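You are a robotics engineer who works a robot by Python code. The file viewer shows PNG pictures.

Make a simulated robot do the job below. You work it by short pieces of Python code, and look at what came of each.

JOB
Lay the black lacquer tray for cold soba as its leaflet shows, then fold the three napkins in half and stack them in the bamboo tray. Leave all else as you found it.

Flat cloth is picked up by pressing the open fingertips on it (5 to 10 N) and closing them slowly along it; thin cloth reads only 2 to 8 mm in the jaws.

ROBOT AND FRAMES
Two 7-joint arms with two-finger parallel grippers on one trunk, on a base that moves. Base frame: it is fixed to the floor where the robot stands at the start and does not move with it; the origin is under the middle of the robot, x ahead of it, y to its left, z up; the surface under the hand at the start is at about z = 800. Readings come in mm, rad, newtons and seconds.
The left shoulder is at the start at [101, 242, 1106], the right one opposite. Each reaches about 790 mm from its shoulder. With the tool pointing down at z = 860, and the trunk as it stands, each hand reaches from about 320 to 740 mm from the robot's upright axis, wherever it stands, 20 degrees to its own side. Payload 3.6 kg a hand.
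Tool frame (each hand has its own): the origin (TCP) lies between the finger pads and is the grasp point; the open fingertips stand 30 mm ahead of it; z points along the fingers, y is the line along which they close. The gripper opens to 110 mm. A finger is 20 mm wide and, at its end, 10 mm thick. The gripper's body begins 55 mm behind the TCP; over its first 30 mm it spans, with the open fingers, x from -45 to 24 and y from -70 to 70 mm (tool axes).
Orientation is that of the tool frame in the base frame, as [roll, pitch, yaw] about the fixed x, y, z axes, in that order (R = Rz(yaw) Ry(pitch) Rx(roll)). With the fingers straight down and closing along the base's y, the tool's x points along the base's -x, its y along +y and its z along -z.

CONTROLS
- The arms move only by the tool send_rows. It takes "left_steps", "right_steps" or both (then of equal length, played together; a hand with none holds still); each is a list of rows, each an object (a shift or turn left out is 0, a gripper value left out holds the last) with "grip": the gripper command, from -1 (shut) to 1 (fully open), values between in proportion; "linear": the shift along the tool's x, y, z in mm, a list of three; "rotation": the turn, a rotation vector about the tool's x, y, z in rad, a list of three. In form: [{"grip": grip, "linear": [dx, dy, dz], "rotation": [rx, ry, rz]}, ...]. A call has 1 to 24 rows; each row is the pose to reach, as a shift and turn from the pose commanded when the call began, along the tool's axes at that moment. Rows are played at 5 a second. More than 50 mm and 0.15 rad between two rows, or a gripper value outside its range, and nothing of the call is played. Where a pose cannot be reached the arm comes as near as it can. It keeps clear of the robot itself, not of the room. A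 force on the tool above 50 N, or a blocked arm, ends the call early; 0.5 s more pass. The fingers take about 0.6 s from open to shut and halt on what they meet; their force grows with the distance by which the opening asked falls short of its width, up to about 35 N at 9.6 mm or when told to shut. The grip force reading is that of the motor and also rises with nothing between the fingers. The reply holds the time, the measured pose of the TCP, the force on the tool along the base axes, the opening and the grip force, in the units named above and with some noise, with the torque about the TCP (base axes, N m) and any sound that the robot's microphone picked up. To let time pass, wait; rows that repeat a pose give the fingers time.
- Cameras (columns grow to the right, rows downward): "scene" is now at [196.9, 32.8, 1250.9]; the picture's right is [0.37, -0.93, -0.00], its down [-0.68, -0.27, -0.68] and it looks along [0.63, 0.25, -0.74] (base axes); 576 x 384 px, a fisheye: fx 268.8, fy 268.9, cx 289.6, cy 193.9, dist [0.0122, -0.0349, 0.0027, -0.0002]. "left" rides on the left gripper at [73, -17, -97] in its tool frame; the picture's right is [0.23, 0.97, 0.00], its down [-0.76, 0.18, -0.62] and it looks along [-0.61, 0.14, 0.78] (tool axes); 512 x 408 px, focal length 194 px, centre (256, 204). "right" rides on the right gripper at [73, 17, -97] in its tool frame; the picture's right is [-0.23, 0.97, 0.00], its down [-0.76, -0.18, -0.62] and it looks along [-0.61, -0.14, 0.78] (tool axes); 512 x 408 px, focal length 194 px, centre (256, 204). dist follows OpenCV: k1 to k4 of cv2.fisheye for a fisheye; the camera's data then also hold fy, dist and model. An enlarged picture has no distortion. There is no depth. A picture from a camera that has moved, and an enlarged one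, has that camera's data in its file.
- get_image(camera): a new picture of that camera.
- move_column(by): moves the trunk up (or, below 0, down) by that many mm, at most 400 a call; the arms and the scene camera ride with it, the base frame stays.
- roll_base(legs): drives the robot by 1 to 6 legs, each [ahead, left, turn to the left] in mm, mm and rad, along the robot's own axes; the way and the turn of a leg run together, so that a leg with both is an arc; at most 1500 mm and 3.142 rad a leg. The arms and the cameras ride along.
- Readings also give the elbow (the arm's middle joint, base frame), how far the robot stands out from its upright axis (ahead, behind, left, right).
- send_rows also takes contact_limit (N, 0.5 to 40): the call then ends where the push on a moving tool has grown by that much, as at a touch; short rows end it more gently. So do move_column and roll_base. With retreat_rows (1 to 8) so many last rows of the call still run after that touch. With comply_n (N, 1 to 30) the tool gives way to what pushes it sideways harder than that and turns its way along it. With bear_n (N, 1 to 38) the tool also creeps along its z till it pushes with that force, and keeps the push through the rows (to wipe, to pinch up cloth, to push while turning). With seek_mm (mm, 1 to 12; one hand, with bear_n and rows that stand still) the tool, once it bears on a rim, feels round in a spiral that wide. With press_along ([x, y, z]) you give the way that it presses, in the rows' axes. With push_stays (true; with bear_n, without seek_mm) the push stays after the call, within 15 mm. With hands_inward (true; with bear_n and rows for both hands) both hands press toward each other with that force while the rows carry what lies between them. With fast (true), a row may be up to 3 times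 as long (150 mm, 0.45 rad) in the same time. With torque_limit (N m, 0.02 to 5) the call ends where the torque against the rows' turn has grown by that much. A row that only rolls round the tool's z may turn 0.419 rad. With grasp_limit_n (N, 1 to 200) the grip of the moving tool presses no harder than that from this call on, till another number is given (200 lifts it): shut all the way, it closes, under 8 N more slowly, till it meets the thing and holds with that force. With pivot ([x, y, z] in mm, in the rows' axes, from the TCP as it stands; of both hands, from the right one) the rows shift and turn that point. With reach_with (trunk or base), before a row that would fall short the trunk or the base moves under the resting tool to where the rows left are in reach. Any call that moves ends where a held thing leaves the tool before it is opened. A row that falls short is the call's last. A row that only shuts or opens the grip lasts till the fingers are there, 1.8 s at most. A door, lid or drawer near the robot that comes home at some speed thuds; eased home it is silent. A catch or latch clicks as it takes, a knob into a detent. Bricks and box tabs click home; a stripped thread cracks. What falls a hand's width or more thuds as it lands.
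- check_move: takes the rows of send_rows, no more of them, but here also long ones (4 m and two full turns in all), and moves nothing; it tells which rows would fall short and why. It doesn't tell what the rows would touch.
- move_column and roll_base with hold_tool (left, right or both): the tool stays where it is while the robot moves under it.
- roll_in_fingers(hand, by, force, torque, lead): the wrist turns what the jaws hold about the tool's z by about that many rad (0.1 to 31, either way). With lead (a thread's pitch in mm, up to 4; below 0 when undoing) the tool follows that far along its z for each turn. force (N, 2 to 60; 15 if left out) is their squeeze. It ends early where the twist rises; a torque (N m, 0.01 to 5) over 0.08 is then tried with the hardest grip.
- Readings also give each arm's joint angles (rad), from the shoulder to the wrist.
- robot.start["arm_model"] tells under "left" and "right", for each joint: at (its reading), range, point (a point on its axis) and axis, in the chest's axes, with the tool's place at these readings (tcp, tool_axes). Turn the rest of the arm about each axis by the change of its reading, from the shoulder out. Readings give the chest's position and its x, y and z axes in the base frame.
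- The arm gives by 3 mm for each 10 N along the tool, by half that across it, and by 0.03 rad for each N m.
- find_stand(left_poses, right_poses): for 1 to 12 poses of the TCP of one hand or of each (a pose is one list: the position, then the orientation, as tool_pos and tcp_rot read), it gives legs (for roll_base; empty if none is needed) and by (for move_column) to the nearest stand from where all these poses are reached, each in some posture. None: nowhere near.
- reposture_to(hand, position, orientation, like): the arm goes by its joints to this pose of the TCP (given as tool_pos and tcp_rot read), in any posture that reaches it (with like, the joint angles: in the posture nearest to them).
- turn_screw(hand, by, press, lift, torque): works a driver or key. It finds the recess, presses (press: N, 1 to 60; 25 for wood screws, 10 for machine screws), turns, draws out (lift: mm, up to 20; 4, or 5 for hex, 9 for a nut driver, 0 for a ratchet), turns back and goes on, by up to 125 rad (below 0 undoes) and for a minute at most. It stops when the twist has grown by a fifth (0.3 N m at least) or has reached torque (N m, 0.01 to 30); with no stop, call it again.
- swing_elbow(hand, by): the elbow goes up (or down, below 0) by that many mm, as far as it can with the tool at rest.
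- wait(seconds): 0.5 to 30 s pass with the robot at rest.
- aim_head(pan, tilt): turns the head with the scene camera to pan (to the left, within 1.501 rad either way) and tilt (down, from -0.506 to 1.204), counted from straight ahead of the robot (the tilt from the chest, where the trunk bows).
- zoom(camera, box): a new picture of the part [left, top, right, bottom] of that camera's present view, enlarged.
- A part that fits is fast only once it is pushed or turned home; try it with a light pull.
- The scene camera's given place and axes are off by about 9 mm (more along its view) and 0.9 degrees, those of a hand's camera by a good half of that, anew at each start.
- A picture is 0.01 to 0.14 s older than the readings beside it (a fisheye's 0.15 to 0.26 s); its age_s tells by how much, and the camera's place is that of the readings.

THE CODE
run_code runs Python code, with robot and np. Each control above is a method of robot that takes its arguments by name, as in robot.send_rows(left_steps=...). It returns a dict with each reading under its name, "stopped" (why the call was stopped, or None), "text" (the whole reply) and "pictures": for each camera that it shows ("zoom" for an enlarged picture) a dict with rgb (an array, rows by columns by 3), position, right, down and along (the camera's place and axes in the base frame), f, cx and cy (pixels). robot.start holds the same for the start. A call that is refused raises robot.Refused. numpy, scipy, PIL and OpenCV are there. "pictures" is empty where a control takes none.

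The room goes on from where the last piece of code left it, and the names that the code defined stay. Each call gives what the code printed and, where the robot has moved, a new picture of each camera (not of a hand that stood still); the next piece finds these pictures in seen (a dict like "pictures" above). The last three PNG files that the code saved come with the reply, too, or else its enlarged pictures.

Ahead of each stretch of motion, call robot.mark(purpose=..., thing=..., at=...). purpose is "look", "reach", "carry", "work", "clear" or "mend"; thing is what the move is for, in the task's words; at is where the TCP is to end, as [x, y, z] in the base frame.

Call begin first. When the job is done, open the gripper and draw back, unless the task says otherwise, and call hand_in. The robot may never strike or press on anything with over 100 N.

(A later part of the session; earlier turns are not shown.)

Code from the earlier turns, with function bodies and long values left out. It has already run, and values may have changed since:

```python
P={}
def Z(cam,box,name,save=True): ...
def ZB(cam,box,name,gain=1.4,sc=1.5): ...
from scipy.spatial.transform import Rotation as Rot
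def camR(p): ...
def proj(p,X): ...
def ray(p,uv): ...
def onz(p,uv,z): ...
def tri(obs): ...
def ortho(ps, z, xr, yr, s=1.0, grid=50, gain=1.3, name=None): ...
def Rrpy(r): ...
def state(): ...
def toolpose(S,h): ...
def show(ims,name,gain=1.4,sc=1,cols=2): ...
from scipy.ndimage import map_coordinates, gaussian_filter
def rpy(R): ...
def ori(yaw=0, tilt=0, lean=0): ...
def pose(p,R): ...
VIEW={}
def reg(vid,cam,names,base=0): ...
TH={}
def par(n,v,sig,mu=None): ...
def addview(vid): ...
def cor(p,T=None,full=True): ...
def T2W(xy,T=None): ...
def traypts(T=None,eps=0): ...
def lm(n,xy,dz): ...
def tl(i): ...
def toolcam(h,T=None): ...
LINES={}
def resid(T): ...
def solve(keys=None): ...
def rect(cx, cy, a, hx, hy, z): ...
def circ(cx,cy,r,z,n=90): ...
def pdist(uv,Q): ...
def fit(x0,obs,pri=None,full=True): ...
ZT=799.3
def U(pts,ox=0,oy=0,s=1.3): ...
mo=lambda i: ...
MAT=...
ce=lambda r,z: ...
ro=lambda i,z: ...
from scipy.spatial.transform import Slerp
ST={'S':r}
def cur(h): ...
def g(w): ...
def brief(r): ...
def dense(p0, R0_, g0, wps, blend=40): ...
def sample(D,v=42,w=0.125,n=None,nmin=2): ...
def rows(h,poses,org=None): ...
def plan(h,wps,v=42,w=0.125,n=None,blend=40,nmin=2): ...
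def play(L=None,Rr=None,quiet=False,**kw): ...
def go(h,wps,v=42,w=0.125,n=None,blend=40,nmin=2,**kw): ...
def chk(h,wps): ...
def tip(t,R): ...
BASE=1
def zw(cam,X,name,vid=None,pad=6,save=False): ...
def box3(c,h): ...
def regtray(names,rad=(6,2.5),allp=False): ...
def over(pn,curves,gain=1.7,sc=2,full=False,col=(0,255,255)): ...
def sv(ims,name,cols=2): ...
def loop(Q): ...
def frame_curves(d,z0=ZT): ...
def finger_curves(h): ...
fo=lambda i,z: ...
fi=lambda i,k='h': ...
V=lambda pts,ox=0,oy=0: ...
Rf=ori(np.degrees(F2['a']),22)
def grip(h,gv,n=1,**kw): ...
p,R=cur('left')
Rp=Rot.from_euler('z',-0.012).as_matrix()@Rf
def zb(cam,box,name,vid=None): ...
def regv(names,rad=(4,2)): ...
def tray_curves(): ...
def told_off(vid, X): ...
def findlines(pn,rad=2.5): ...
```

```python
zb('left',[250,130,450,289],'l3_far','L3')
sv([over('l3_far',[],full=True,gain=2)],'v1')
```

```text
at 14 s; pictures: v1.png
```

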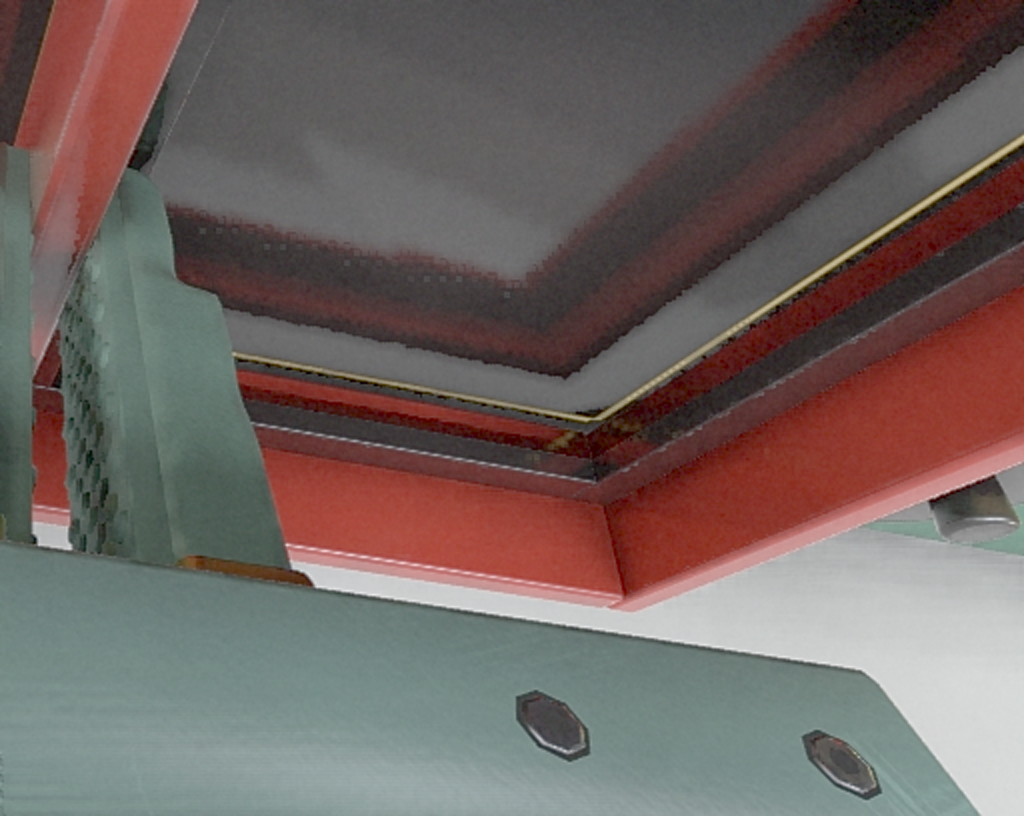

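```python
def body(d,Q):
    return np.array(Q,float)@Rot.from_euler('xyz',[d['rx']/1000,d['ry']/1000,d['a']]).as_matrix().T+[d['x'],d['y'],d['z']]
def fq(w,z,i): return lambda d: body(d,rect(0,0,0,d.get(w,w),d.get(w,w),d.get(z,z))[i])
ob=[('l3_fr',fq('w',0,2),V((250,44))),('l3_fr',fq('w','h',2),V((258,205))),('l3_fr',fq('wi','h',2),V((303,299))),('l3_fr',fq('w',0,[2,3]),V([(600,159),(1020,295)])),('l3_fr',fq('wi','h',[2,3]),V([(600,378),(1020,497)])),('l3_fr',fq('w',0,[1,2]),V([(205,205),(112,535)])),('l3_fr',fq('wi','h',[1,2]),V([(190,560)])),
('l3_far',fq('w','h',0),V((629,611))),('l3_far',fq('wi','h',0),V((624,596))),('l3_far',fq('w','h',[0,1]),V([(290,558)])),('l3_far',fq('w','h',[0,3]),V([(1020,462)])),('l3_far',fq('wi','hl',0),V((605,504))),('l3_far',fq('wl','hl',0),V((598,481)))]
F3=fit(dict(x=672,y=239,z=818,a=-.04,rx=0,ry=0,w=80,wi=72.3,h=40,hl=19,wl=66),ob,pri=dict(w=(80,.2),h=(40.2,.3),wi=(72.3,.3),wl=(66,3)))
print(TH['tray'],TH['zt']+TH['ztray'])
```

```text
{'x': 669.7, 'y': 236.5, 'z': 819.0, 'a': -0.046, 'rx': -10.8, 'ry': 15.6, 'w': 79.9, 'wi': 72.5, 'h': 40.3, 'hl': 18.3, 'wl': 63.2} rms 1.05
[674.561 241.488  -0.04 ] [803.64]
at 14 s; pictures: none, as the robot has not moved
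```

```python
def moved(h,vid,c,rv,t):
    p,R=cur(h); off=told_off(vid,p) if vid else np.zeros(3); Q=Rot.from_rotvec(rv).as_matrix()
    return Q@(p+off-c)+c+t-off, Q@R
p1,R1=moved('left','L3',np.array([F3['x'],F3['y'],F3['z']]),[0.011,-0.016,0.006],[4.9,5.0,-15.4])
print(p1)
robot.mark(purpose="carry",thing="red frame of the soba tray",at=p1.round().tolist())
q=[(p1+[0,0,dz],R1,-1) for dz in (8,4,1.5,-0.5,-2,-3.5)]
r=play(L=q,contact_limit=3)
```

```text
[665.813 167.758 861.798]
t 15.4 stopped: stopped in row 4 (left hand): the force on the tool changed by as much as was asked; the commanded pose now lies on the row's line, as far along as the tool got | base [55.8, 93.4, 0.002] chest [141.4, 90.6, 1109.8]
  left [665.5 168.1 864.3] z [ 0.388 -0.003 -0.922] y [0.036 0.999 0.012] F [-0.6, 0.1, -0.8] T [-0.06, 0.04, 0.02] w 7.4 gf 28.0
  right [648.5 -64.4 973.3] z [ 0.376  0.001 -0.926] y [0.001 1.    0.001] F [0.1, 0.2, -0.2] T [-0.02, 0.01, -0.01] w 59.3 gf 0.1
   ["left joints allow a turn about the tool's z of: [6.109, -0.524]", "stopped in row 4 (left hand): the force on the tool changed by as much as was asked; the commanded pose now lies on the row's line, as far along as the tool got"]
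at 15 s; pictures: scene, left
```

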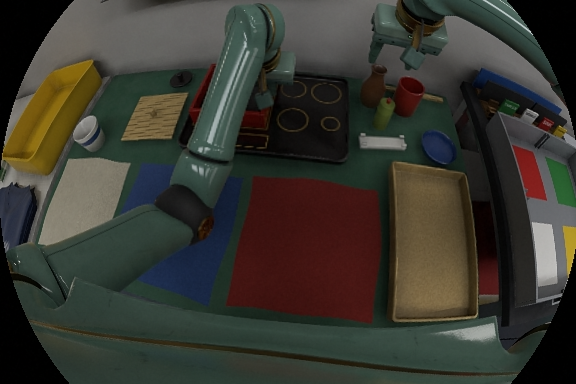

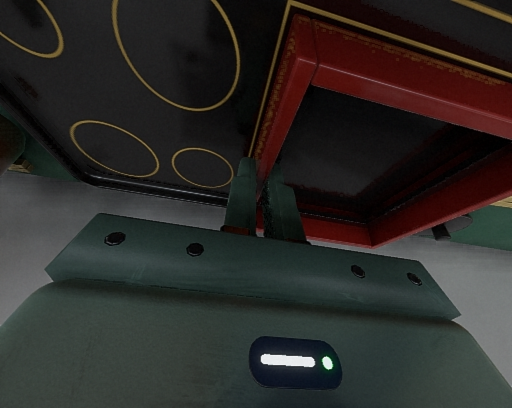

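```python
def newview(vid,like):
    TH['v_'+vid]=TH['v_'+like].copy()
zb('left',[225,0,512,228],'l4_fr','L4'); zb('left',[0,0,270,215],'l4_c','L4'); newview('L4','L3')
regv(['l4_fr','l4_c'],rad=(2,2))
def carry_fit(d,pa,pb):
    # pose of a held thing seen in view pa, moved with the camera to view pb
    a=cor(P[pa]);b=cor(P[pb]); Q=camR(b).T@camR(a); c=Q@(np.array([d['x'],d['y'],d['z']])-a['position'])+b['position']
    e=Rot.from_matrix(Q@Rot.from_euler('xyz',[d['rx']/1000,d['ry']/1000,d['a']]).as_matrix()).as_euler('xyz')
    return dict(d,x=c[0],y=c[1],z=c[2],rx=e[0]*1000,ry=e[1]*1000,a=e[2])
F4=carry_fit(F3,'l3_fr','l4_fr'); print({k:round(v,3) for k,v in F4.items()})
sv([over('l4_fr',tray_curves()+[body(F4,loop(rect(0,0,0,w,w,z))) for w,z in ((80,0),(80,40.3),(72.5,40.3))],full=True)],'v1')
```

```text
lines [7, 63] rms 0.33 {'L4': array([-2.789, -2.808, -4.629, -0.001,  0.017, -0.006])}
{'x': np.float64(674.269), 'y': np.float64(242.253), 'z': np.float64(805.798), 'a': np.float64(-0.042), 'rx': np.float64(4.356), 'ry': np.float64(2.788), 'w': 79.904, 'wi': 72.545, 'h': 40.25, 'hl': 18.329, 'wl': 63.195}
at 15 s; pictures: v1.png
```

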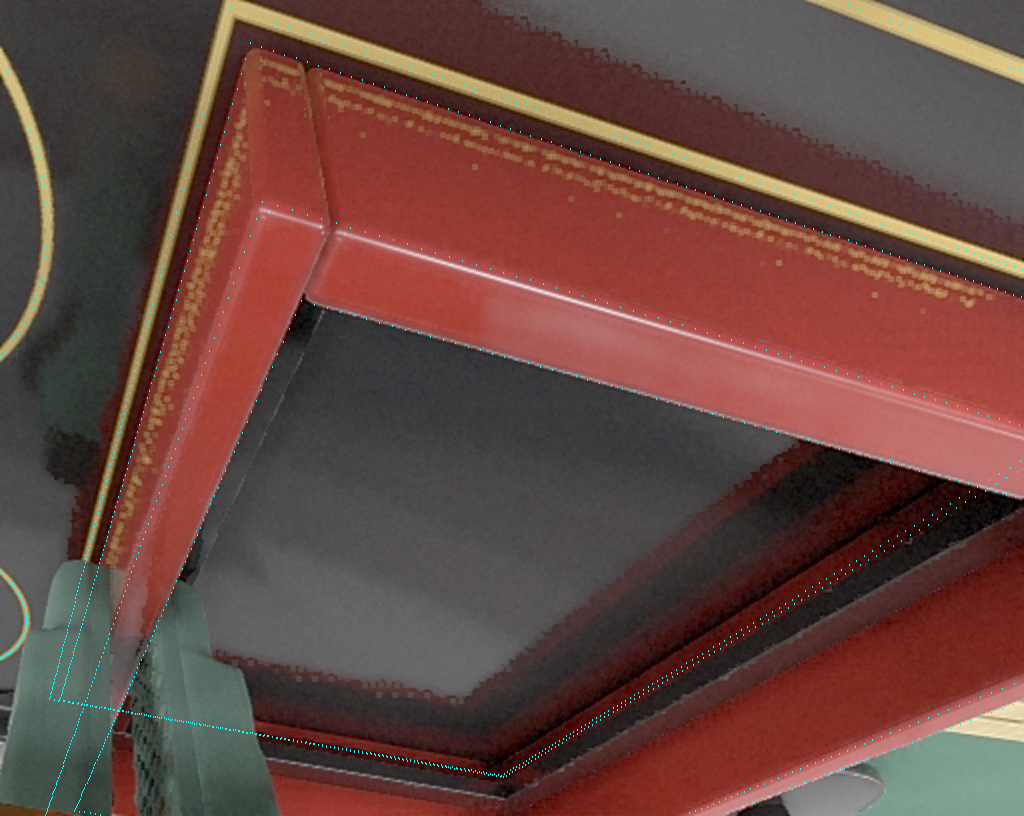

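```python
mq=lambda i:(lambda d:rect(d['x'],d['y'],d['a'],d['wx'],d['wy'],d['z']+d['h'])[i])
M2=fit(dict(MAT,z=801),[('l2_mat',mq(0),V((922,494))),('l2_mat',mq(1),V((317,405))),('l2_mat',mq([0,3]),V([(953,40),(941,190)])),('l2_mat',mq([1,2]),V([(48,0),(88,62),(174,188)])),('l2_mat',lambda d:np.array([d['x'],d['y'],d['z']+d['hk']]),V((452,100)))],pri=dict(wx=(70,.3),wy=(70.2,.3),h=(6,.3),z=(801,1),hk=(26,1)),full=False)
p,R=cur('left'); Rm=ori(np.degrees(M2['a']),22)
robot.mark(purpose="clear",thing="red frame of the soba tray",at=(p+[0,0,40]).round().tolist())
r=play(L=[(p+[0,0,-.8],R,-1),(p+[0,0,-.8],R,g(16)),(p+[0,0,-.8],R,g(26))],quiet=True)
pm=tip([M2['x']+3,M2['y'],813],Rm)
robot.mark(purpose="reach",thing="bamboo mat",at=pm.round().tolist())
p,R=cur('left')
r=go('left',[(p+[-5,0,50],R,g(28)),(pm+[-6,-25,72],Rm,g(38)),(pm+[-6,0,32],Rm,g(38))],v=40,blend=25)
```

```text
{'x': 620.6, 'y': 439.3, 'a': 0.052, 'wx': 70.3, 'wy': 70.2, 'h': 6.2, 'hk': 25.2, 'z': 802.7} rms 0.67
t 19.3 stopped: None | base [55.8, 93.4, 0.002] chest [141.6, 90.6, 1109.6]
  left [605.4 438.8 872.3] z [ 0.376  0.019 -0.926] y [-0.054  0.999 -0.001] F [-0.4, -0.1, -0.4] T [0.04, -0.05, 0.03] w 38.2 gf 0.0
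  right [648.6 -64.4 973.1] z [ 0.376  0.001 -0.926] y [0.001 1.    0.001] F [0.1, 0.0, -0.1] T [0.0, 0.01, 0.0] w 59.3 gf 0.2
   ["left joints allow a turn about the tool's z of: [5.585, -1.222]"]
at 19 s; pictures: scene, left
```

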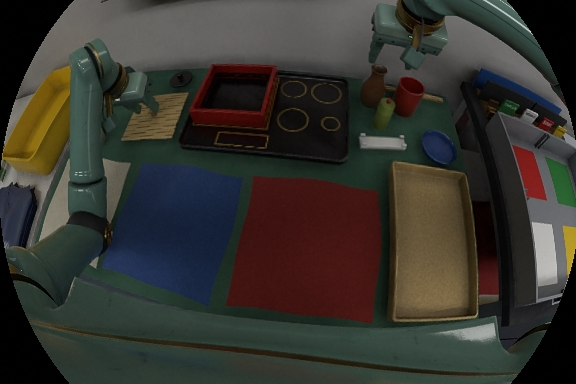

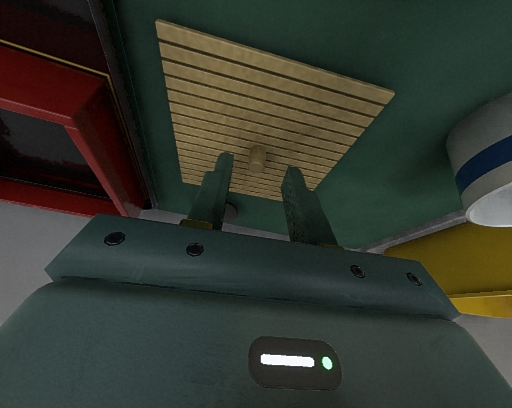

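```python
zb('left',[140,5,410,220],'l5_mat','L5')
zw('scene',box3([660,240,820],[110,95,25]),'e_fr','E'); zw('scene',box3([665,80,804],[85,70,0]),'e_trayR','E'); regv(['e_fr','e_trayR'],rad=(2,))
def mat_curves(d): return [loop(rect(d['x'],d['y'],d['a'],d['wx'],d['wy'],d['z']+d['h'])),circ(d['x'],d['y'],7.5,d['z']+d['hk']),circ(d['x'],d['y'],7.5,d['z']+d['h'])]
sv([over('l5_mat',mat_curves(M2)+finger_curves('left'))],'v1')
FT=dict(F4,z=803.64,rx=0,ry=0)
sv([over('e_fr',tray_curves()+[body(FT,loop(rect(0,0,0,w,w,z))) for w,z in ((80,0),(80,40.3),(72.5,40.3))],full=True)],'v2')
```

```text
lines [27, 81] rms 0.32 {'E': array([-1.017, -0.372, -0.351, -0.002, -0.001, -0.   ])}
at 19 s; pictures: v1.png, v2.png
```

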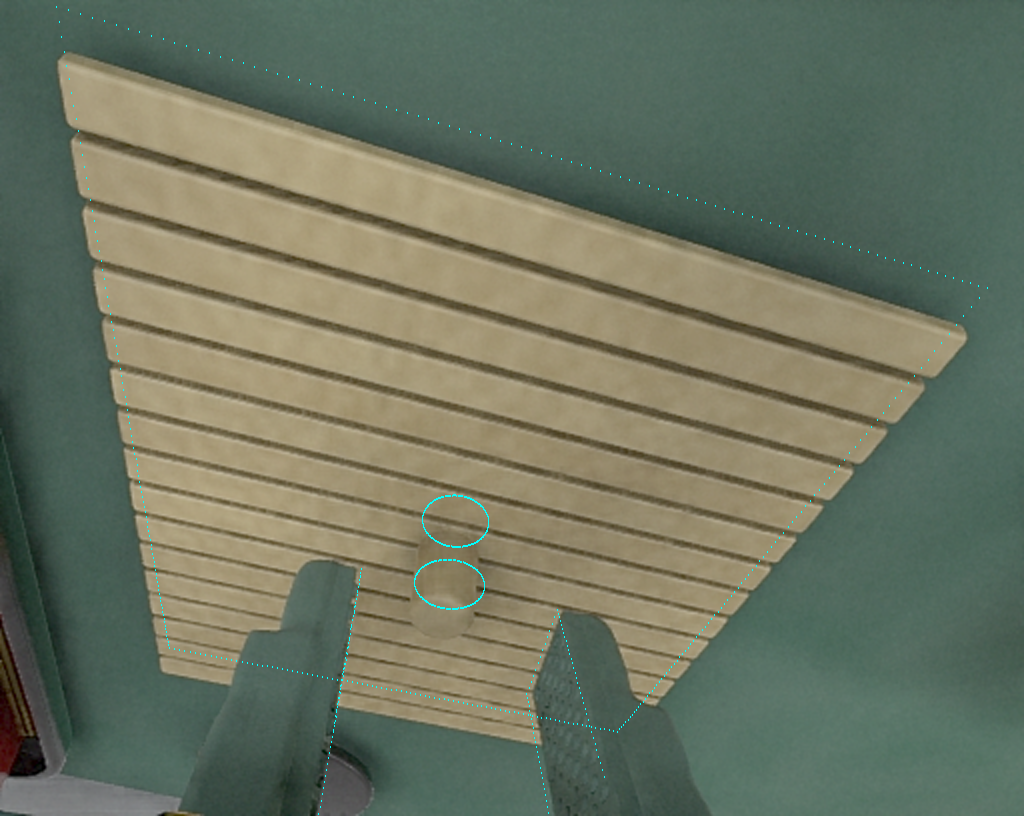

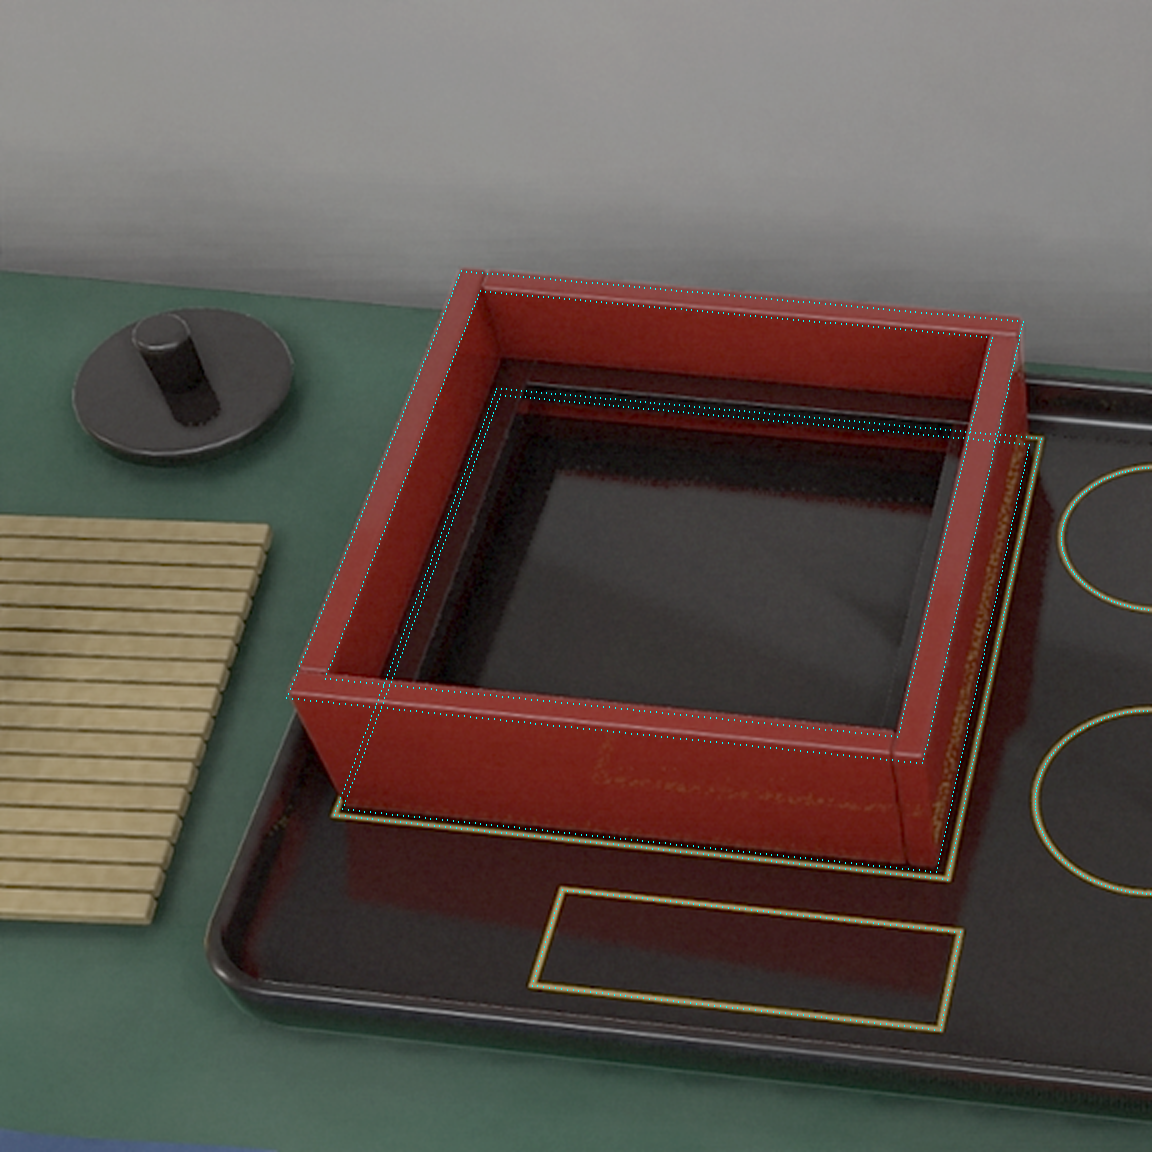

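```python
mq=lambda i:(lambda d:body(d,rect(0,0,0,d['wx'],d['wy'],d['h'])[i]))
ob=[('l5_mat',mq(2),V((58,61))),('l5_mat',mq(3),V((969,333))),('l5_mat',mq(1),V((162,671))),('l5_mat',mq([0,1]),V([(400,716),(540,744)])),('l5_mat',mq([0,3]),V([(659,703),(824,510)])),('l5_mat',mq([1,2]),V([(110,372)])),('l5_mat',lambda d:body(d,[0,0,d['hk']]),V((442,615)))]
M5=fit(dict(M2,rx=0,ry=0),ob,pri=dict(wx=(70,.2),wy=(70.2,.2),h=(6,.01),hk=(25.5,1),rx=(0,10),ry=(0,10)),full=False)
print(robot.get_image(camera='left')['pictures']['left']['position'],P['l5_mat']['position'],cur('left'))
zw('scene',box3([623,440,810],[75,75,15]),'e_mat','E')
sv([over('e_mat',mat_curves(dict(MAT,z=ZT)),full=True,sc=1.5),over('l5_mat',[body(M5,loop(rect(0,0,0,70,70.2,6))),body(M5,circ(0,0,7.5,M5['hk'])),body(M5,circ(0,0,7.5,6))],sc=1.5)],'v1')
```

```text
{'x': 625.1, 'y': 439.4, 'a': 0.048, 'wx': 70.0, 'wy': 70.2, 'h': 6.0, 'hk': 25.0, 'z': 808.2, 'rx': 6.1, 'ry': -19.0} rms 0.68
[502.  416.7 934.3] [502.  416.7 934.3] (array([605.4, 438.8, 872.3]), array([[-0.925, -0.054,  0.376],
       [-0.051,  0.999,  0.019],
       [-0.376, -0.001, -0.926]]))
at 19 s; pictures: v1.png
```

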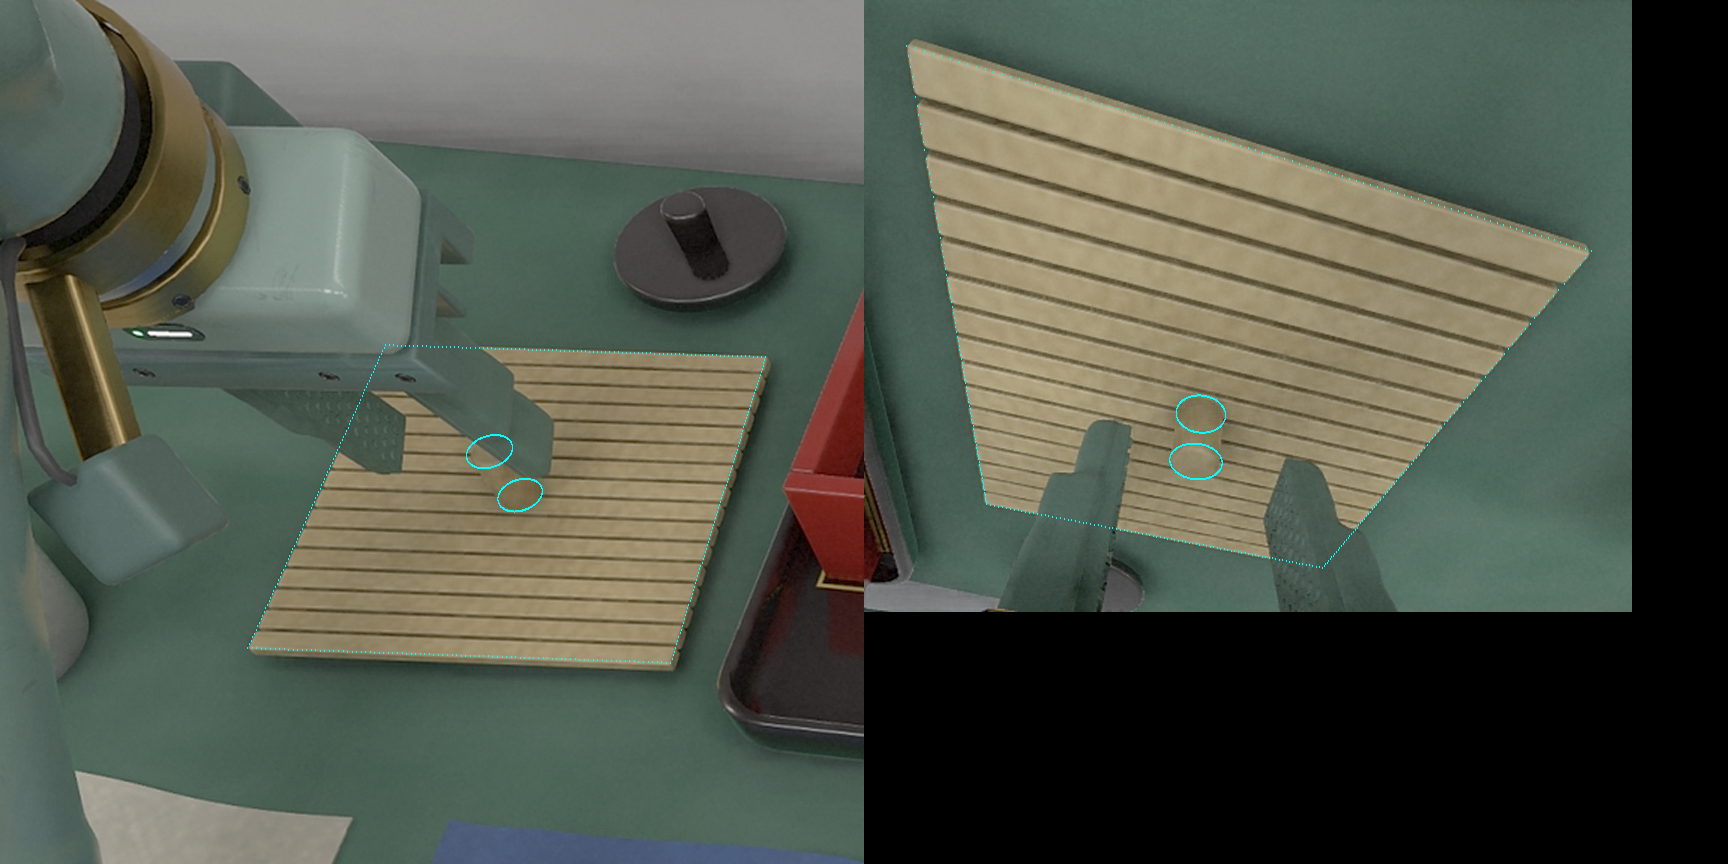

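```python
Rm=ori(np.degrees(M5['a']),22); pm=tip([627.3,439.4,820],Rm)
robot.mark(purpose="reach",thing="bamboo mat",at=pm.round().tolist())
r=go('left',[(pm,Rm,g(30))],v=16)
if not r['stopped']: r=grip('left',-1,grasp_limit_n=25)
```

```text
t 21.2 stopped: stopped in row 3 (left hand): the arm was blocked (forearm on something outside); the commanded pose is now the measured one | base [55.8, 93.2, 0.002] chest [141.6, 90.4, 1109.6]
  left [610.9 443.9 880.1] z [ 0.385  0.029 -0.923] y [-0.06   0.998  0.006] F [-0.5, 0.2, -0.3] T [0.0, -0.05, 0.02] w 30.8 gf 0.0
  right [648.6 -64.5 974.6] z [ 0.377  0.001 -0.926] y [0.001 1.    0.001] F [0.0, 0.0, 0.0] T [-0.01, 0.0, 0.0] w 59.3 gf 0.1
   ["left joints allow a turn about the tool's z of: [5.585, -1.571]", 'the left forearm leant on something, up to 66 N', 'hardest press of base, trunk or arm so far: 44 N', 'stops so far: 1', 'stopped in row 3 (left hand): the arm was blocked (forearm on something outside); the commanded pose is now the measured one']
at 21 s; hardest press of base, trunk or arm so far: 44 N; pictures: scene, left
```

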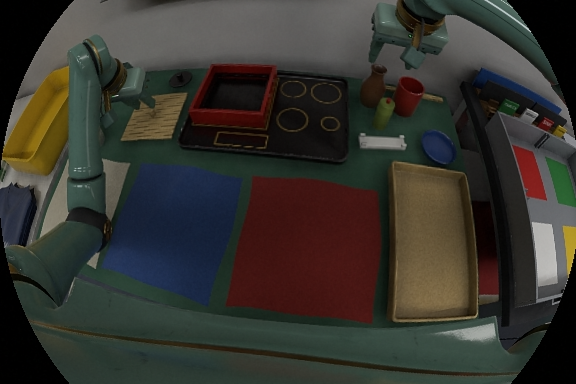

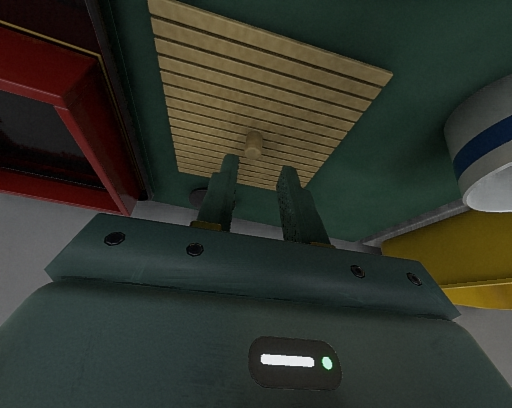

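```python
S=ST['S']
for h in ('left','right'): print(h,S[h+'_elbow'],S[h+'_joint angles'])
AM=robot.start['arm_model']
def fk(h,q,S=None):
    S=S or ST['S']; m=AM[h]; Rc=np.array(S['chest axes']).T; pc=np.array(S['chest position']); R=np.eye(3); t=np.zeros(3); pts=[]; ax=[]
    for i in range(7):
        a=R@np.array(m['axis'][i]); a/=np.linalg.norm(a); o=R@np.array(m['point'][i])+t; pts.append(o); ax.append(a)
        Q=Rot.from_rotvec(a*(q[i]-m['at'][i])).as_matrix(); R=Q@R; t=Q@(t-o)+o
    return pc+Rc@(R@np.array(m['tcp'])+t), Rc@R@np.array(m['tool_axes']).T, pc+np.array(pts)@Rc.T, np.array(ax)@Rc.T
t,R,pts,ax=fk('left',S['left_joint angles']); print(t,R,pts,sep='\n'); print(cur('left'))
zw('scene',box3([370,480,810],[130,170,20]),'f_el','F'); sv([over('f_el',[],sc=1.5)],'v1')
```

```text
left [320.1, 452.1, 864.1] [0.712, 0.389, 0.049, 1.909, 2.428, 2.648, 2.169]
right [425.9, -311.9, 1146.0] [1.958, 0.632, -1.637, 1.761, 1.864, -1.691, 1.67]
[610.49  443.806 880.208]
[[-0.921 -0.059  0.384]
 [-0.052  0.998  0.028]
 [-0.385  0.005 -0.923]]
[[ 160.499  263.894 1105.456]
 [ 160.514  331.994 1105.47 ]
 [ 200.895  367.413 1028.857]
 [ 320.65   451.564  864.151]
 [ 403.88   454.8    913.281]
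 [ 537.466  438.494 1055.546]
 [ 558.612  440.049 1004.779]]
(array([610.9, 443.9, 880.1]), array([[-0.921, -0.06 ,  0.385],
       [-0.053,  0.998,  0.029],
       [-0.386,  0.006, -0.923]]))
at 21 s; hardest press of base, trunk or arm so far: 44 N; pictures: v1.png
```

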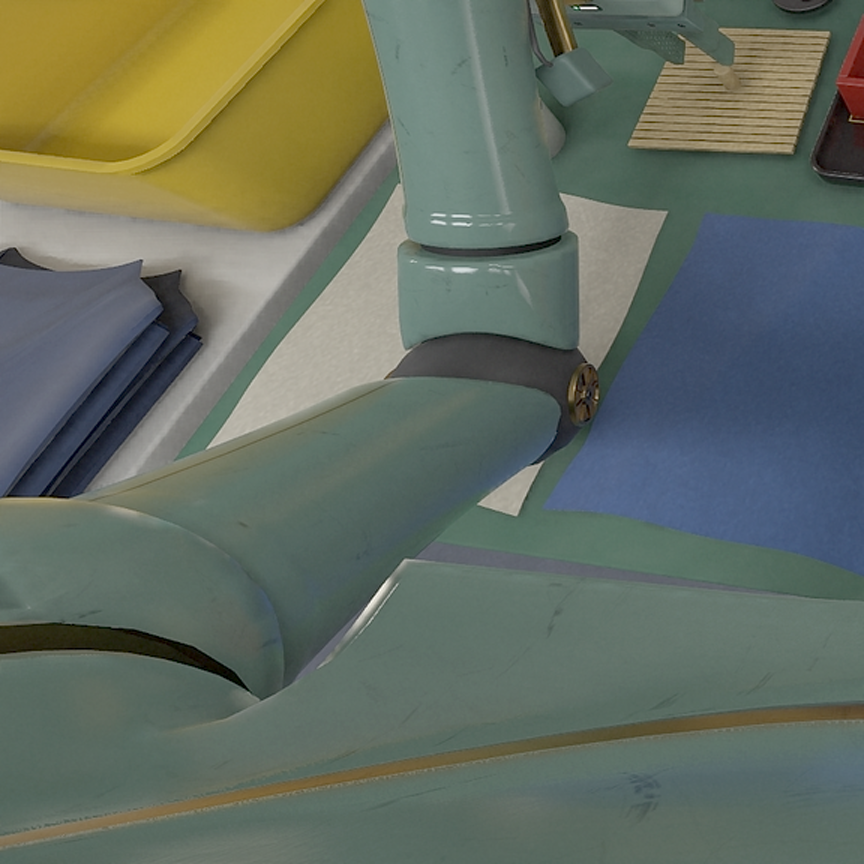

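```python
def ik_step(h,q,p,R,S=None,W=None,it=6):
    q=np.array(q,float); W=np.ones(7) if W is None else W; rg=np.array(AM[h]['range'])
    for _ in range(it):
        t,Rq,pts,ax=fk(h,q,S); e=np.r_[(p-t)/1000,Rot.from_matrix(R@Rq.T).as_rotvec()*.3]
        J=np.vstack([np.cross(ax,(t-pts)/1000).T,ax.T*.3]); Jw=J*W
        q=np.clip(q+W*(Jw.T@np.linalg.solve(Jw@Jw.T+1e-5*np.eye(6),e)),rg[:,0],rg[:,1])
    return q
def simulate(h,q,poses,S=None,sub=2):
    out=[]; p0,R0_=fk(h,q,S)[:2]
    for p,R,*_ in poses:
        for k in range(1,sub+1):
            q=ik_step(h,q,p0+(p-p0)*k/sub,Slerp([0,1],Rot.from_matrix([R0_,R]))(k/sub).as_matrix(),S,it=3)
        p0,R0_=p,R; t,_,pts,_=fk(h,q,S); out.append((q,pts[3],pts[5],np.linalg.norm(t-p)))
    return out
q=np.array(robot.start['left_joint angles']); t,R,_,_=fk('left',q)
for wps in ([([560,560,985],Rf),([664,530,900],Rf)],[([685,533,855],Rf)],[([685,533,913],Rf),([664,190,912],Rf),([661,164,878],Rf)],[([665,168,864],Rf)],[([660,168,914],Rf),([604,414,913],Rm),([605,439,872],Rm)],[([611,444,880],Rm)]):
    o=simulate('left',q,sample(dense(t,R,0,wps))); q=o[-1][0]; t,R,_,_=fk('left',q); print(t,q,o[-1][1])
q=np.array(robot.start['right_joint angles']); t,R,_,_=fk('right',q)
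o=simulate('right',q,sample(dense(t,R,0,[cur('right')]))); print(o[-1])
# the swivel family at the present pose
def family(h,q,p,R,steps=60,d=.06,S=None):
    res={}
    for sg in (1,-1):
        qq=np.array(q,float); prev=None
        for k in range(steps):
            t,Rq,pts,ax=fk(h,qq,S); J=np.vstack([np.cross(ax,(t-pts)/1000).T,ax.T*.3]); n=np.linalg.svd(J)[2][-1]
            n=n*(np.sign(n@prev) if prev is not None else sg*np.sign(n[2])); prev=n
            qq=ik_step(h,qq+d*n,p,R,S,it=3); t,_,pts,_=fk(h,qq,S)
            if np.linalg.norm(t-p)>2: break
            res[sg*(k+1)]=(qq,pts[3])
    return res
fam=family('left',S['left_joint angles'],*cur('left'),steps=40,d=.1)
for k in sorted(fam):
    if k%3==0: print(k,*fam[k])
```

```text
[664. 530. 900.] [ 1.455 -0.236  1.187  1.509  1.594  2.065  1.321] [ 455.8    285.345 1011.612]
[685. 533. 855.] [ 1.388 -0.19   1.193  1.367  1.755  1.908  1.474] [450.45  299.426 991.211]
[661.489 166.42  877.333] [ 0.861 -0.401 -0.112  1.585  1.868  2.394  2.314] [353.17  207.006 892.286]
[665. 168. 864.] [ 0.845 -0.4   -0.097  1.563  1.923  2.318  2.36 ] [349.914 207.785 888.94 ]
[605. 439. 872.] [ 0.821 -0.135  0.459  1.923  1.682  2.762  1.434] [356.028 302.751 862.367]
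[611. 444. 880.] [ 0.853 -0.12   0.464  1.896  1.652  2.792  1.403] [364.105 307.546 868.547]
(array([ 1.949,  0.63 , -1.628,  1.759,  1.862, -1.698,  1.669]), array([ 426.57 , -311.971, 1144.186]), array([ 576.972,  -64.63 , 1150.485]), np.float64(2.4116710309456007e-09))
-6 [ 0.718  0.575 -0.102  1.908  2.79   2.438  2.526] [310.39  499.128 886.887]
-3 [ 0.711  0.48  -0.024  1.908  2.61   2.546  2.35 ] [315.336 475.506 873.932]
3 [0.721 0.295 0.119 1.908 2.24  2.737 1.987] [327.088 426.032 857.304]
6 [0.737 0.199 0.192 1.907 2.052 2.813 1.803] [334.205 398.984 853.437]
9 [0.764 0.086 0.279 1.907 1.868 2.857 1.623] [343.248 366.879 853.341]
12 [ 0.817 -0.062  0.403  1.907  1.72   2.804  1.482] [356.367 323.971 861.018]
15 [ 0.899 -0.219  0.554  1.907  1.651  2.646  1.42 ] [371.528 279.109 879.955]
18 [ 1.002 -0.353  0.715  1.907  1.62   2.462  1.396] [385.595 241.92  906.959]
at 21 s; hardest press of base, trunk or arm so far: 44 N; pictures: none, as the robot has not moved
```

```python
rng=np.random.default_rng(0)
def all_ik(h,p,R,n=150,S=None):
    rg=np.array(AM[h]['range']); out=[]
    for _ in range(n):
        q=ik_step(h,rng.uniform(rg[:,0]*.9,rg[:,1]*.9),p,R,S,it=25); t,Rq,pts,_=fk(h,q,S)
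        if np.linalg.norm(t-p)<1 and Rot.from_matrix(R@Rq.T).magnitude()<.01: out.append((q,pts[3],np.minimum(q-rg[:,0],rg[:,1]-q).min()))
    return out
sol=all_ik('left',np.array([560,440,990.]),Rm,n=400)
for q,e,m in sorted(sol,key=lambda s:(s[0][5]>0,s[0][2])):
    if e[2]>1000 and m>.1: print(q,e,round(m,2))
```

```text
[ 2.719  1.174 -2.447  2.099  1.937 -1.374  1.278] [ 261.806  612.46  1201.725] 0.12
[ 2.587  1.223 -2.279  2.099  1.935 -1.467  1.309] [ 263.714  617.671 1182.441] 0.29
[ 2.464  1.253 -2.13   2.099  1.936 -1.534  1.331] [ 265.437  620.499 1168.252] 0.41
[ 2.444  1.256 -2.106  2.099  1.936 -1.544  1.334] [ 265.717  620.85  1166.133] 0.41
[ 2.276  1.28  -1.91   2.099  1.939 -1.62   1.358] [ 267.997  622.898 1150.278] 0.41
[ 2.225  1.284 -1.851  2.099  1.94  -1.642  1.365] [ 268.685  623.285 1145.892] 0.41
[ 2.121  1.291 -1.731  2.099  1.943 -1.683  1.379] [ 270.109  623.821 1137.269] 0.41
[ 2.101  1.292 -1.709  2.099  1.943 -1.691  1.381] [ 270.382  623.887 1135.679] 0.41
[ 2.005  1.294 -1.598  2.099  1.946 -1.729  1.393] [ 271.742  624.064 1128.019] 0.41
[ 1.864  1.292 -1.438  2.099  1.951 -1.784  1.411] [ 273.845  623.9   1116.922] 0.41
[ 1.542  1.261 -1.065  2.099  1.968 -1.927  1.459] [ 279.866  621.241 1088.924] 0.41
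[ 1.46   1.245 -0.968  2.099  1.975 -1.971  1.475] [ 281.881  619.794 1080.513] 0.41
[ 1.325  1.207 -0.802  2.099  1.991 -2.061  1.507] [ 286.079  616.088 1064.18 ] 0.41
[ 1.26   1.182 -0.718  2.099  2.002 -2.116  1.528] [ 288.714  613.35  1054.638] 0.41
[ 1.205  1.156 -0.646  2.099  2.015 -2.17   1.549] [ 291.334  610.353 1045.621] 0.41
[ 1.106  1.089 -0.504  2.099  2.051 -2.303  1.604] [ 297.858  601.863 1024.938] 0.41
[-0.117  2.338  0.165  2.099  2.023 -0.853  1.058] [ 261.977  553.105 1302.961] 0.23
[-0.121  2.325  0.177  2.099  2.017 -0.87   1.067] [ 261.649  555.838 1300.028] 0.24
[-0.121  2.322  0.179  2.099  2.016 -0.873  1.069] [ 261.587  556.374 1299.441] 0.24
[-0.189  2.164  0.34   2.099  1.965 -1.081  1.169] [ 259.463  585.272 1261.177] 0.4
[-0.212  2.131  0.382  2.099  1.958 -1.126  1.187] [ 259.43   590.48  1252.391] 0.41
[-0.212  2.13   0.383  2.099  1.958 -1.127  1.188] [ 259.431  590.652 1252.088] 0.41
[-0.22   2.121  0.396  2.099  1.956 -1.14   1.193] [ 259.45   592.064 1249.554] 0.41
[-0.268  2.069  0.476  2.099  1.947 -1.215  1.222] [ 259.793  599.688 1234.574] 0.41
[-0.342  2.012  0.585  2.099  1.94  -1.301  1.253] [ 260.674  607.215 1216.846] 0.41
[-0.342  2.012  0.585  2.099  1.94  -1.301  1.253] [ 260.674  607.215 1216.846] 0.41
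[-0.342  2.012  0.585  2.099  1.94  -1.301  1.253] [ 260.674  607.215 1216.846] 0.41
[-0.342  2.012  0.585  2.099  1.94  -1.301  1.253] [ 260.674  607.215 1216.846] 0.41
[-0.364  1.998  0.616  2.099  1.939 -1.323  1.26 ] [ 260.976  608.891 1212.326] 0.41
[-0.395  1.981  0.658  2.099  1.938 -1.352  1.27 ] [ 261.414  610.929 1206.45 ] 0.41
[-0.44   1.96   0.718  2.099  1.937 -1.388  1.283] [ 262.06   613.354 1198.78 ] 0.41
[-0.44   1.96   0.718  2.099  1.937 -1.389  1.283] [ 262.061  613.361 1198.758] 0.41
[-0.446  1.957  0.725  2.099  1.937 -1.393  1.284] [ 262.142  613.625 1197.868] 0.41
[-0.464  1.95   0.748  2.099  1.936 -1.406  1.288] [ 262.399  614.426 1195.1  ] 0.41
[-0.52   1.93   0.819  2.099  1.936 -1.445  1.301] [ 263.212  616.577 1186.996] 0.41
[-0.589  1.909  0.905  2.099  1.936 -1.487  1.315] [ 264.196  618.598 1178.195] 0.41
[-0.589  1.909  0.905  2.099  1.936 -1.487  1.315] [ 264.196  618.598 1178.195] 0.41
[-0.589  1.909  0.905  2.099  1.936 -1.487  1.315] [ 264.196  618.598 1178.195] 0.41
[-0.612  1.904  0.933  2.099  1.936 -1.5    1.319] [ 264.528  619.168 1175.417] 0.41
[-0.71   1.883  1.05   2.099  1.936 -1.55   1.336] [ 265.878  621.04  1164.887] 0.41
[-0.71   1.883  1.05   2.099  1.936 -1.55   1.336] [ 265.88   621.042 1164.875] 0.41
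[-0.774  1.873  1.126  2.099  1.937 -1.581  1.345] [ 266.762  621.949 1158.543] 0.38
[-0.834  1.865  1.196  2.099  1.938 -1.607  1.354] [ 267.573  622.608 1153.016] 0.32
[-0.836  1.865  1.198  2.099  1.938 -1.608  1.354] [ 267.596  622.624 1152.869] 0.32
[-0.838  1.865  1.2    2.099  1.938 -1.609  1.355] [ 267.624  622.644 1152.681] 0.31
[-0.956  1.855  1.337  2.099  1.941 -1.658  1.37 ] [ 269.225  623.522 1142.51 ] 0.2
[-1.021  1.851  1.411  2.099  1.943 -1.684  1.379] [ 270.107  623.813 1137.235] 0.13
[ 2.697  1.184 -2.419  2.1   -1.997  1.392 -2.649] [ 262.055  613.596 1198.076] 0.15
[ 2.681  1.191 -2.397  2.1   -2.006  1.404 -2.654] [ 262.296  614.35  1195.478] 0.17
[ 2.68   1.192 -2.396  2.1   -2.007  1.405 -2.654] [ 262.312  614.399 1195.307] 0.17
[ 2.632  1.209 -2.335  2.1   -2.032  1.438 -2.668] [ 263.004  616.274 1188.334] 0.23
[ 2.608  1.217 -2.305  2.1   -2.043  1.454 -2.674] [ 263.343  617.063 1185.145] 0.26
[ 2.587  1.223 -2.279  2.1   -2.053  1.467 -2.679] [ 263.649  617.713 1182.37 ] 0.29
[ 2.499  1.246 -2.172  2.1   -2.091  1.516 -2.701] [ 264.889  619.867 1171.957] 0.3
[ 2.448  1.256 -2.111  2.1   -2.111  1.542 -2.713] [ 265.593  620.814 1166.522] 0.29
[ 2.108  1.292 -1.717  2.1   -2.224  1.688 -2.786] [ 270.218  623.893 1136.211] 0.22
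[ 1.826  1.291 -1.395  2.1   -2.313  1.799 -2.849] [ 274.381  623.795 1113.869] 0.15
[ 1.808  1.29  -1.374  2.1   -2.319  1.806 -2.853] [ 274.67   623.72  1112.436] 0.15
[ 1.765  1.287 -1.324  2.1   -2.334  1.824 -2.864] [ 275.399  623.496 1108.881] 0.14
[ 1.754  1.286 -1.312  2.1   -2.337  1.828 -2.867] [ 275.588  623.431 1107.971] 0.14
[-0.103  2.412  0.107  2.1   -1.477  0.763 -2.537] [ 264.058  537.691 1317.968] 0.15
[-0.163  2.21   0.287  2.1   -1.71   1.019 -2.544] [ 259.688  577.474 1273.071] 0.36
[-0.311  2.033  0.541  2.1   -1.904  1.269 -2.605] [ 260.211  604.565 1223.575] 0.4
[-0.316  2.029  0.548  2.1   -1.909  1.274 -2.607] [ 260.273  605.039 1222.423] 0.39
[-0.336  2.015  0.577  2.1   -1.925  1.296 -2.614] [ 260.531  606.799 1217.995] 0.39
[-0.356  2.003  0.605  2.1   -1.94   1.316 -2.621] [ 260.801  608.37  1213.829] 0.38
[-0.419  1.969  0.69   2.1   -1.982  1.372 -2.642] [ 261.695  612.352 1202.135] 0.36
[-0.42   1.969  0.691  2.1   -1.982  1.373 -2.642] [ 261.701  612.375 1202.062] 0.36
[-0.517  1.93   0.816  2.1   -2.035  1.443 -2.67 ] [ 263.102  616.515 1187.354] 0.33
[-0.525  1.928  0.826  2.1   -2.039  1.448 -2.672] [ 263.218  616.785 1186.261] 0.33
[-0.784  1.871  1.137  2.099 -2.143  1.585 -2.734] [ 266.831  622.103 1157.555] 0.27
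[-0.922  1.857  1.297  2.099 -2.189  1.644 -2.763] [ 268.696  623.347 1145.325] 0.23
[-0.922  1.857  1.297  2.099 -2.189  1.644 -2.763] [ 268.696  623.347 1145.325] 0.23
[-0.922  1.857  1.297  2.099 -2.189  1.644 -2.763] [ 268.696  623.347 1145.325] 0.23
[-0.922  1.857  1.297  2.099 -2.189  1.644 -2.763] [ 268.696  623.347 1145.325] 0.23
[-0.922  1.857  1.297  2.099 -2.189  1.644 -2.763] [ 268.696  623.347 1145.325] 0.23
[-0.922  1.857  1.297  2.099 -2.189  1.644 -2.763] [ 268.696  623.347 1145.325] 0.23
[-0.922  1.857  1.297  2.099 -2.189  1.644 -2.763] [ 268.696  623.347 1145.325] 0.23
[-0.922  1.857  1.297  2.099 -2.189  1.644 -2.763] [ 268.696  623.347 1145.325] 0.23
[-0.922  1.857  1.297  2.099 -2.189  1.644 -2.763] [ 268.696  623.347 1145.325] 0.23
[-0.922  1.857  1.297  2.099 -2.189  1.644 -2.763] [ 268.696  623.347 1145.325] 0.23
[-0.922  1.857  1.297  2.099 -2.189  1.644 -2.763] [ 268.696  623.347 1145.325] 0.23
[-0.922  1.857  1.297  2.099 -2.189  1.644 -2.763] [ 268.696  623.347 1145.325] 0.23
[-0.922  1.857  1.297  2.099 -2.189  1.644 -2.763] [ 268.696  623.347 1145.325] 0.23
[-0.922  1.857  1.297  2.099 -2.189  1.644 -2.763] [ 268.696  623.347 1145.325] 0.23
[-0.922  1.857  1.297  2.099 -2.189  1.644 -2.763] [ 268.696  623.347 1145.325] 0.23
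[-0.933  1.856  1.31   2.099 -2.193  1.648 -2.765] [ 268.842  623.415 1144.422] 0.22
[-1.019  1.851  1.409  2.099 -2.22   1.683 -2.783] [ 270.02   623.836 1137.323] 0.13
at 21 s; hardest press of base, trunk or arm so far: 44 N; pictures: none, as the robot has not moved
```

```python
pA=np.array([560,440,975.])
qa=simulate('left',np.array(S['left_joint angles']),sample(dense(*cur('left'),0,[(pA,Rm)])))[-1]; print(qa)
pB=np.array([575,440,965.])
qb=ik_step('left',[2.1,1.29,-1.71,2.1,1.94,-1.69,1.38],pB,Rm,it=20); print(qb,fk('left',qb)[2][3])
for u in np.linspace(0,1,11):
    t,R,pts,_=fk('left',qa[0]*(1-u)+qb*u); print(round(u,1),'tip',(t+30*R[:,2]).round(),'cam',(t+R@[73,-17,-97]).round(),'wrist',pts[5].round(),'elbow',pts[3].round())
q=qb; t,R,_,_=fk('left',q); R25=ori(0,25)
for wps in ([(pm,Rm)],[(pm+[0,0,70],Rm),([665,240,920],Rf),([665,240,865],Rf)],[([660,240,930],Rf),([720,413,900],R25),([738,413,845],R25)],[([690,413,950],R25),([690,41,960],R25),([698,41,920],R25)],[([640,100,980],R25),([520,595,960],ori(0,10)),([545,595,870],ori(0,10))],[([545,595,950],ori(0,10)),([600,111,950],ori(40,10)),([615,111,880],ori(40,10))]):
    o=simulate('left',q,sample(dense(t,R,0,wps))); q=o[-1][0]; t,R,_,_=fk('left',q); print(t,q,o[-1][1],'min elbow z',round(min(x[1][2] for x in o)),'err',round(max(x[3] for x in o),1))
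```

```text
(array([ 0.888,  0.82 , -0.172,  2.109,  2.803,  2.862,  2.434]), array([316.245, 556.64 , 952.313]), array([ 488.915,  436.487, 1151.207]), np.float64(2.3661418988275926))
[ 2.037  1.262 -1.729  2.055  1.856 -1.605  1.344] [ 280.595  620.367 1130.098]
0.0 tip [573. 442. 948.] cam [ 458.  419. 1037.] wrist [ 489.  436. 1151.] elbow [316. 557. 952.]
0.1 tip [ 640.  496. 1015.] cam [ 500.  464. 1051.] wrist [ 495.  416. 1160.] elbow [327. 563. 975.]
0.2 tip [ 684.  509. 1117.] cam [ 537.  495. 1105.] wrist [ 499.  400. 1165.] elbow [334. 570. 998.]
0.3 tip [ 699.  472. 1220.] cam [ 558.  493. 1180.] wrist [ 502.  388. 1168.] elbow [ 338.  576. 1021.]
0.4 tip [ 688.  395. 1289.] cam [ 559.  453. 1247.] wrist [ 504.  382. 1168.] elbow [ 338.  583. 1043.]
0.5 tip [ 664.  303. 1300.] cam [ 544.  387. 1280.] wrist [ 506.  380. 1167.] elbow [ 334.  589. 1063.]
0.6 tip [ 638.  230. 1251.] cam [ 523.  321. 1264.] wrist [ 507.  384. 1164.] elbow [ 328.  596. 1081.]
0.7 tip [ 620.  202. 1160.] cam [ 506.  282. 1207.] wrist [ 508.  392. 1159.] elbow [ 319.  602. 1098.]
0.8 tip [ 609.  234. 1057.] cam [ 493.  287. 1131.] wrist [ 508.  404. 1154.] elbow [ 308.  608. 1111.]
0.9 tip [600. 321. 975.] cam [ 484.  338. 1063.] wrist [ 507.  419. 1148.] elbow [ 295.  615. 1122.]
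1.0 tip [586. 441. 937.] cam [ 472.  418. 1028.] wrist [ 504.  437. 1141.] elbow [ 281.  620. 1130.]
[616.075 438.86  847.816] [ 1.775  1.13  -1.805  1.858  1.531 -1.262  1.25 ] [ 319.197  601.986 1095.12 ] min elbow z 1095 err 0.0
[665. 240. 865.] [ 1.81   0.576 -1.791  1.665  1.6   -1.403  1.568] [ 437.757  477.981 1102.455] min elbow z 1101 err 0.0
[738. 413. 845.] [ 1.7    0.783 -1.702  1.311  1.613 -1.166  0.955] [ 400.677  531.38  1078.069] min elbow z 1078 err 0.0
[698.  41. 920.] [ 1.877 -0.049 -1.754  1.1    1.756 -1.511  1.662] [ 470.129  287.832 1124.835] min elbow z 1086 err 0.0
[545. 595. 870.] [ 1.923  1.439 -1.864  1.693  1.942 -1.462  0.685] [ 229.872  637.564 1105.773] min elbow z 1106 err 0.0
[615. 111. 880.] [ 1.965  0.117 -1.932  1.414  2.1   -1.587  2.445] [ 470.909  341.215 1147.381] min elbow z 1108 err 0.0
at 21 s; hardest press of base, trunk or arm so far: 44 N; pictures: none, as the robot has not moved
```

```python
RA=ori(3,32); pA=np.array([548,440,975.]); pB=np.array([525,440,975.])
qa=simulate('left',np.array(S['left_joint angles']),sample(dense(*cur('left'),0,[(pA,RA)]))); print(qa[-1],min(x[1][2] for x in qa))
qb=ik_step('left',[2.0,1.29,-1.6,2.1,1.94,-1.69,1.38],pB,Rm,it=20); print(qb,fk('left',qb)[2][3])
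robot.mark(purpose="mend",thing="left elbow that met the table",at=pB.tolist())
r=go('left',[(pA,RA,g(38))]); print(r['left_elbow'],r['left_joint angles'])
if not r['stopped']:
    try:
        r=robot.reposture_to(hand='left',position=pB.tolist(),orientation=[float(v) for v in rpy(Rm)],like=[float(v) for v in qb]); brief(r); print(r['left_elbow'],r['left_joint angles'])
    except robot.Refused as e: print('refused',e)
```

```text
(array([0.715, 0.691, 0.04 , 2.272, 2.607, 2.862, 2.317]), array([298.807, 531.576, 907.441]), array([ 447.461,  434.641, 1136.167]), np.float64(2.0928230529927934)) 866.5547950237742
[ 1.995  1.39  -1.618  2.239  1.911 -1.712  1.433] [ 244.075  633.599 1120.841]
t 23.1 stopped: None | base [55.8, 93.4, 0.002] chest [141.5, 90.7, 1109.8]
  left [547.8 439.5 975. ] z [ 0.529  0.031 -0.848] y [-0.056  0.998  0.001] F [-0.6, 0.2, -0.5] T [0.01, -0.08, 0.01] w 37.8 gf 0.0
  right [648.7 -64.  974.2] z [ 0.377  0.001 -0.926] y [0.001 1.    0.001] F [0.1, 0.1, 0.0] T [-0.02, 0.02, -0.01] w 59.3 gf 0.1
   ["left joints allow a turn about the tool's z of: [5.585, -0.524]", 'hardest press of base, trunk or arm so far: 44 N', 'stops so far: 1']
[299.1, 532.9, 909.1] [0.719, 0.696, 0.031, 2.276, 2.609, 2.875, 2.33]
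t 28.5 stopped: None | base [55.8, 93.4, 0.002] chest [141.4, 90.8, 1109.9]
  left [525.6 440.3 975.2] z [ 0.374  0.015 -0.927] y [-0.045  0.999 -0.001] F [-0.3, 0.1, -0.2] T [0.01, -0.03, 0.01] w 37.8 gf 0.0
  right [648.7 -64.  974. ] z [ 0.376  0.001 -0.926] y [0.001 1.    0.001] F [0.2, 0.0, 0.0] T [0.01, 0.01, 0.01] w 59.3 gf 0.0
   ['hardest press of base, trunk or arm so far: 44 N', 'stops so far: 1']
[244.0, 634.2, 1115.9] [1.902, 1.389, -1.515, 2.238, 1.918, -1.735, 1.435]
at 28 s; hardest press of base, trunk or arm so far: 44 N; pictures: scene, left
```

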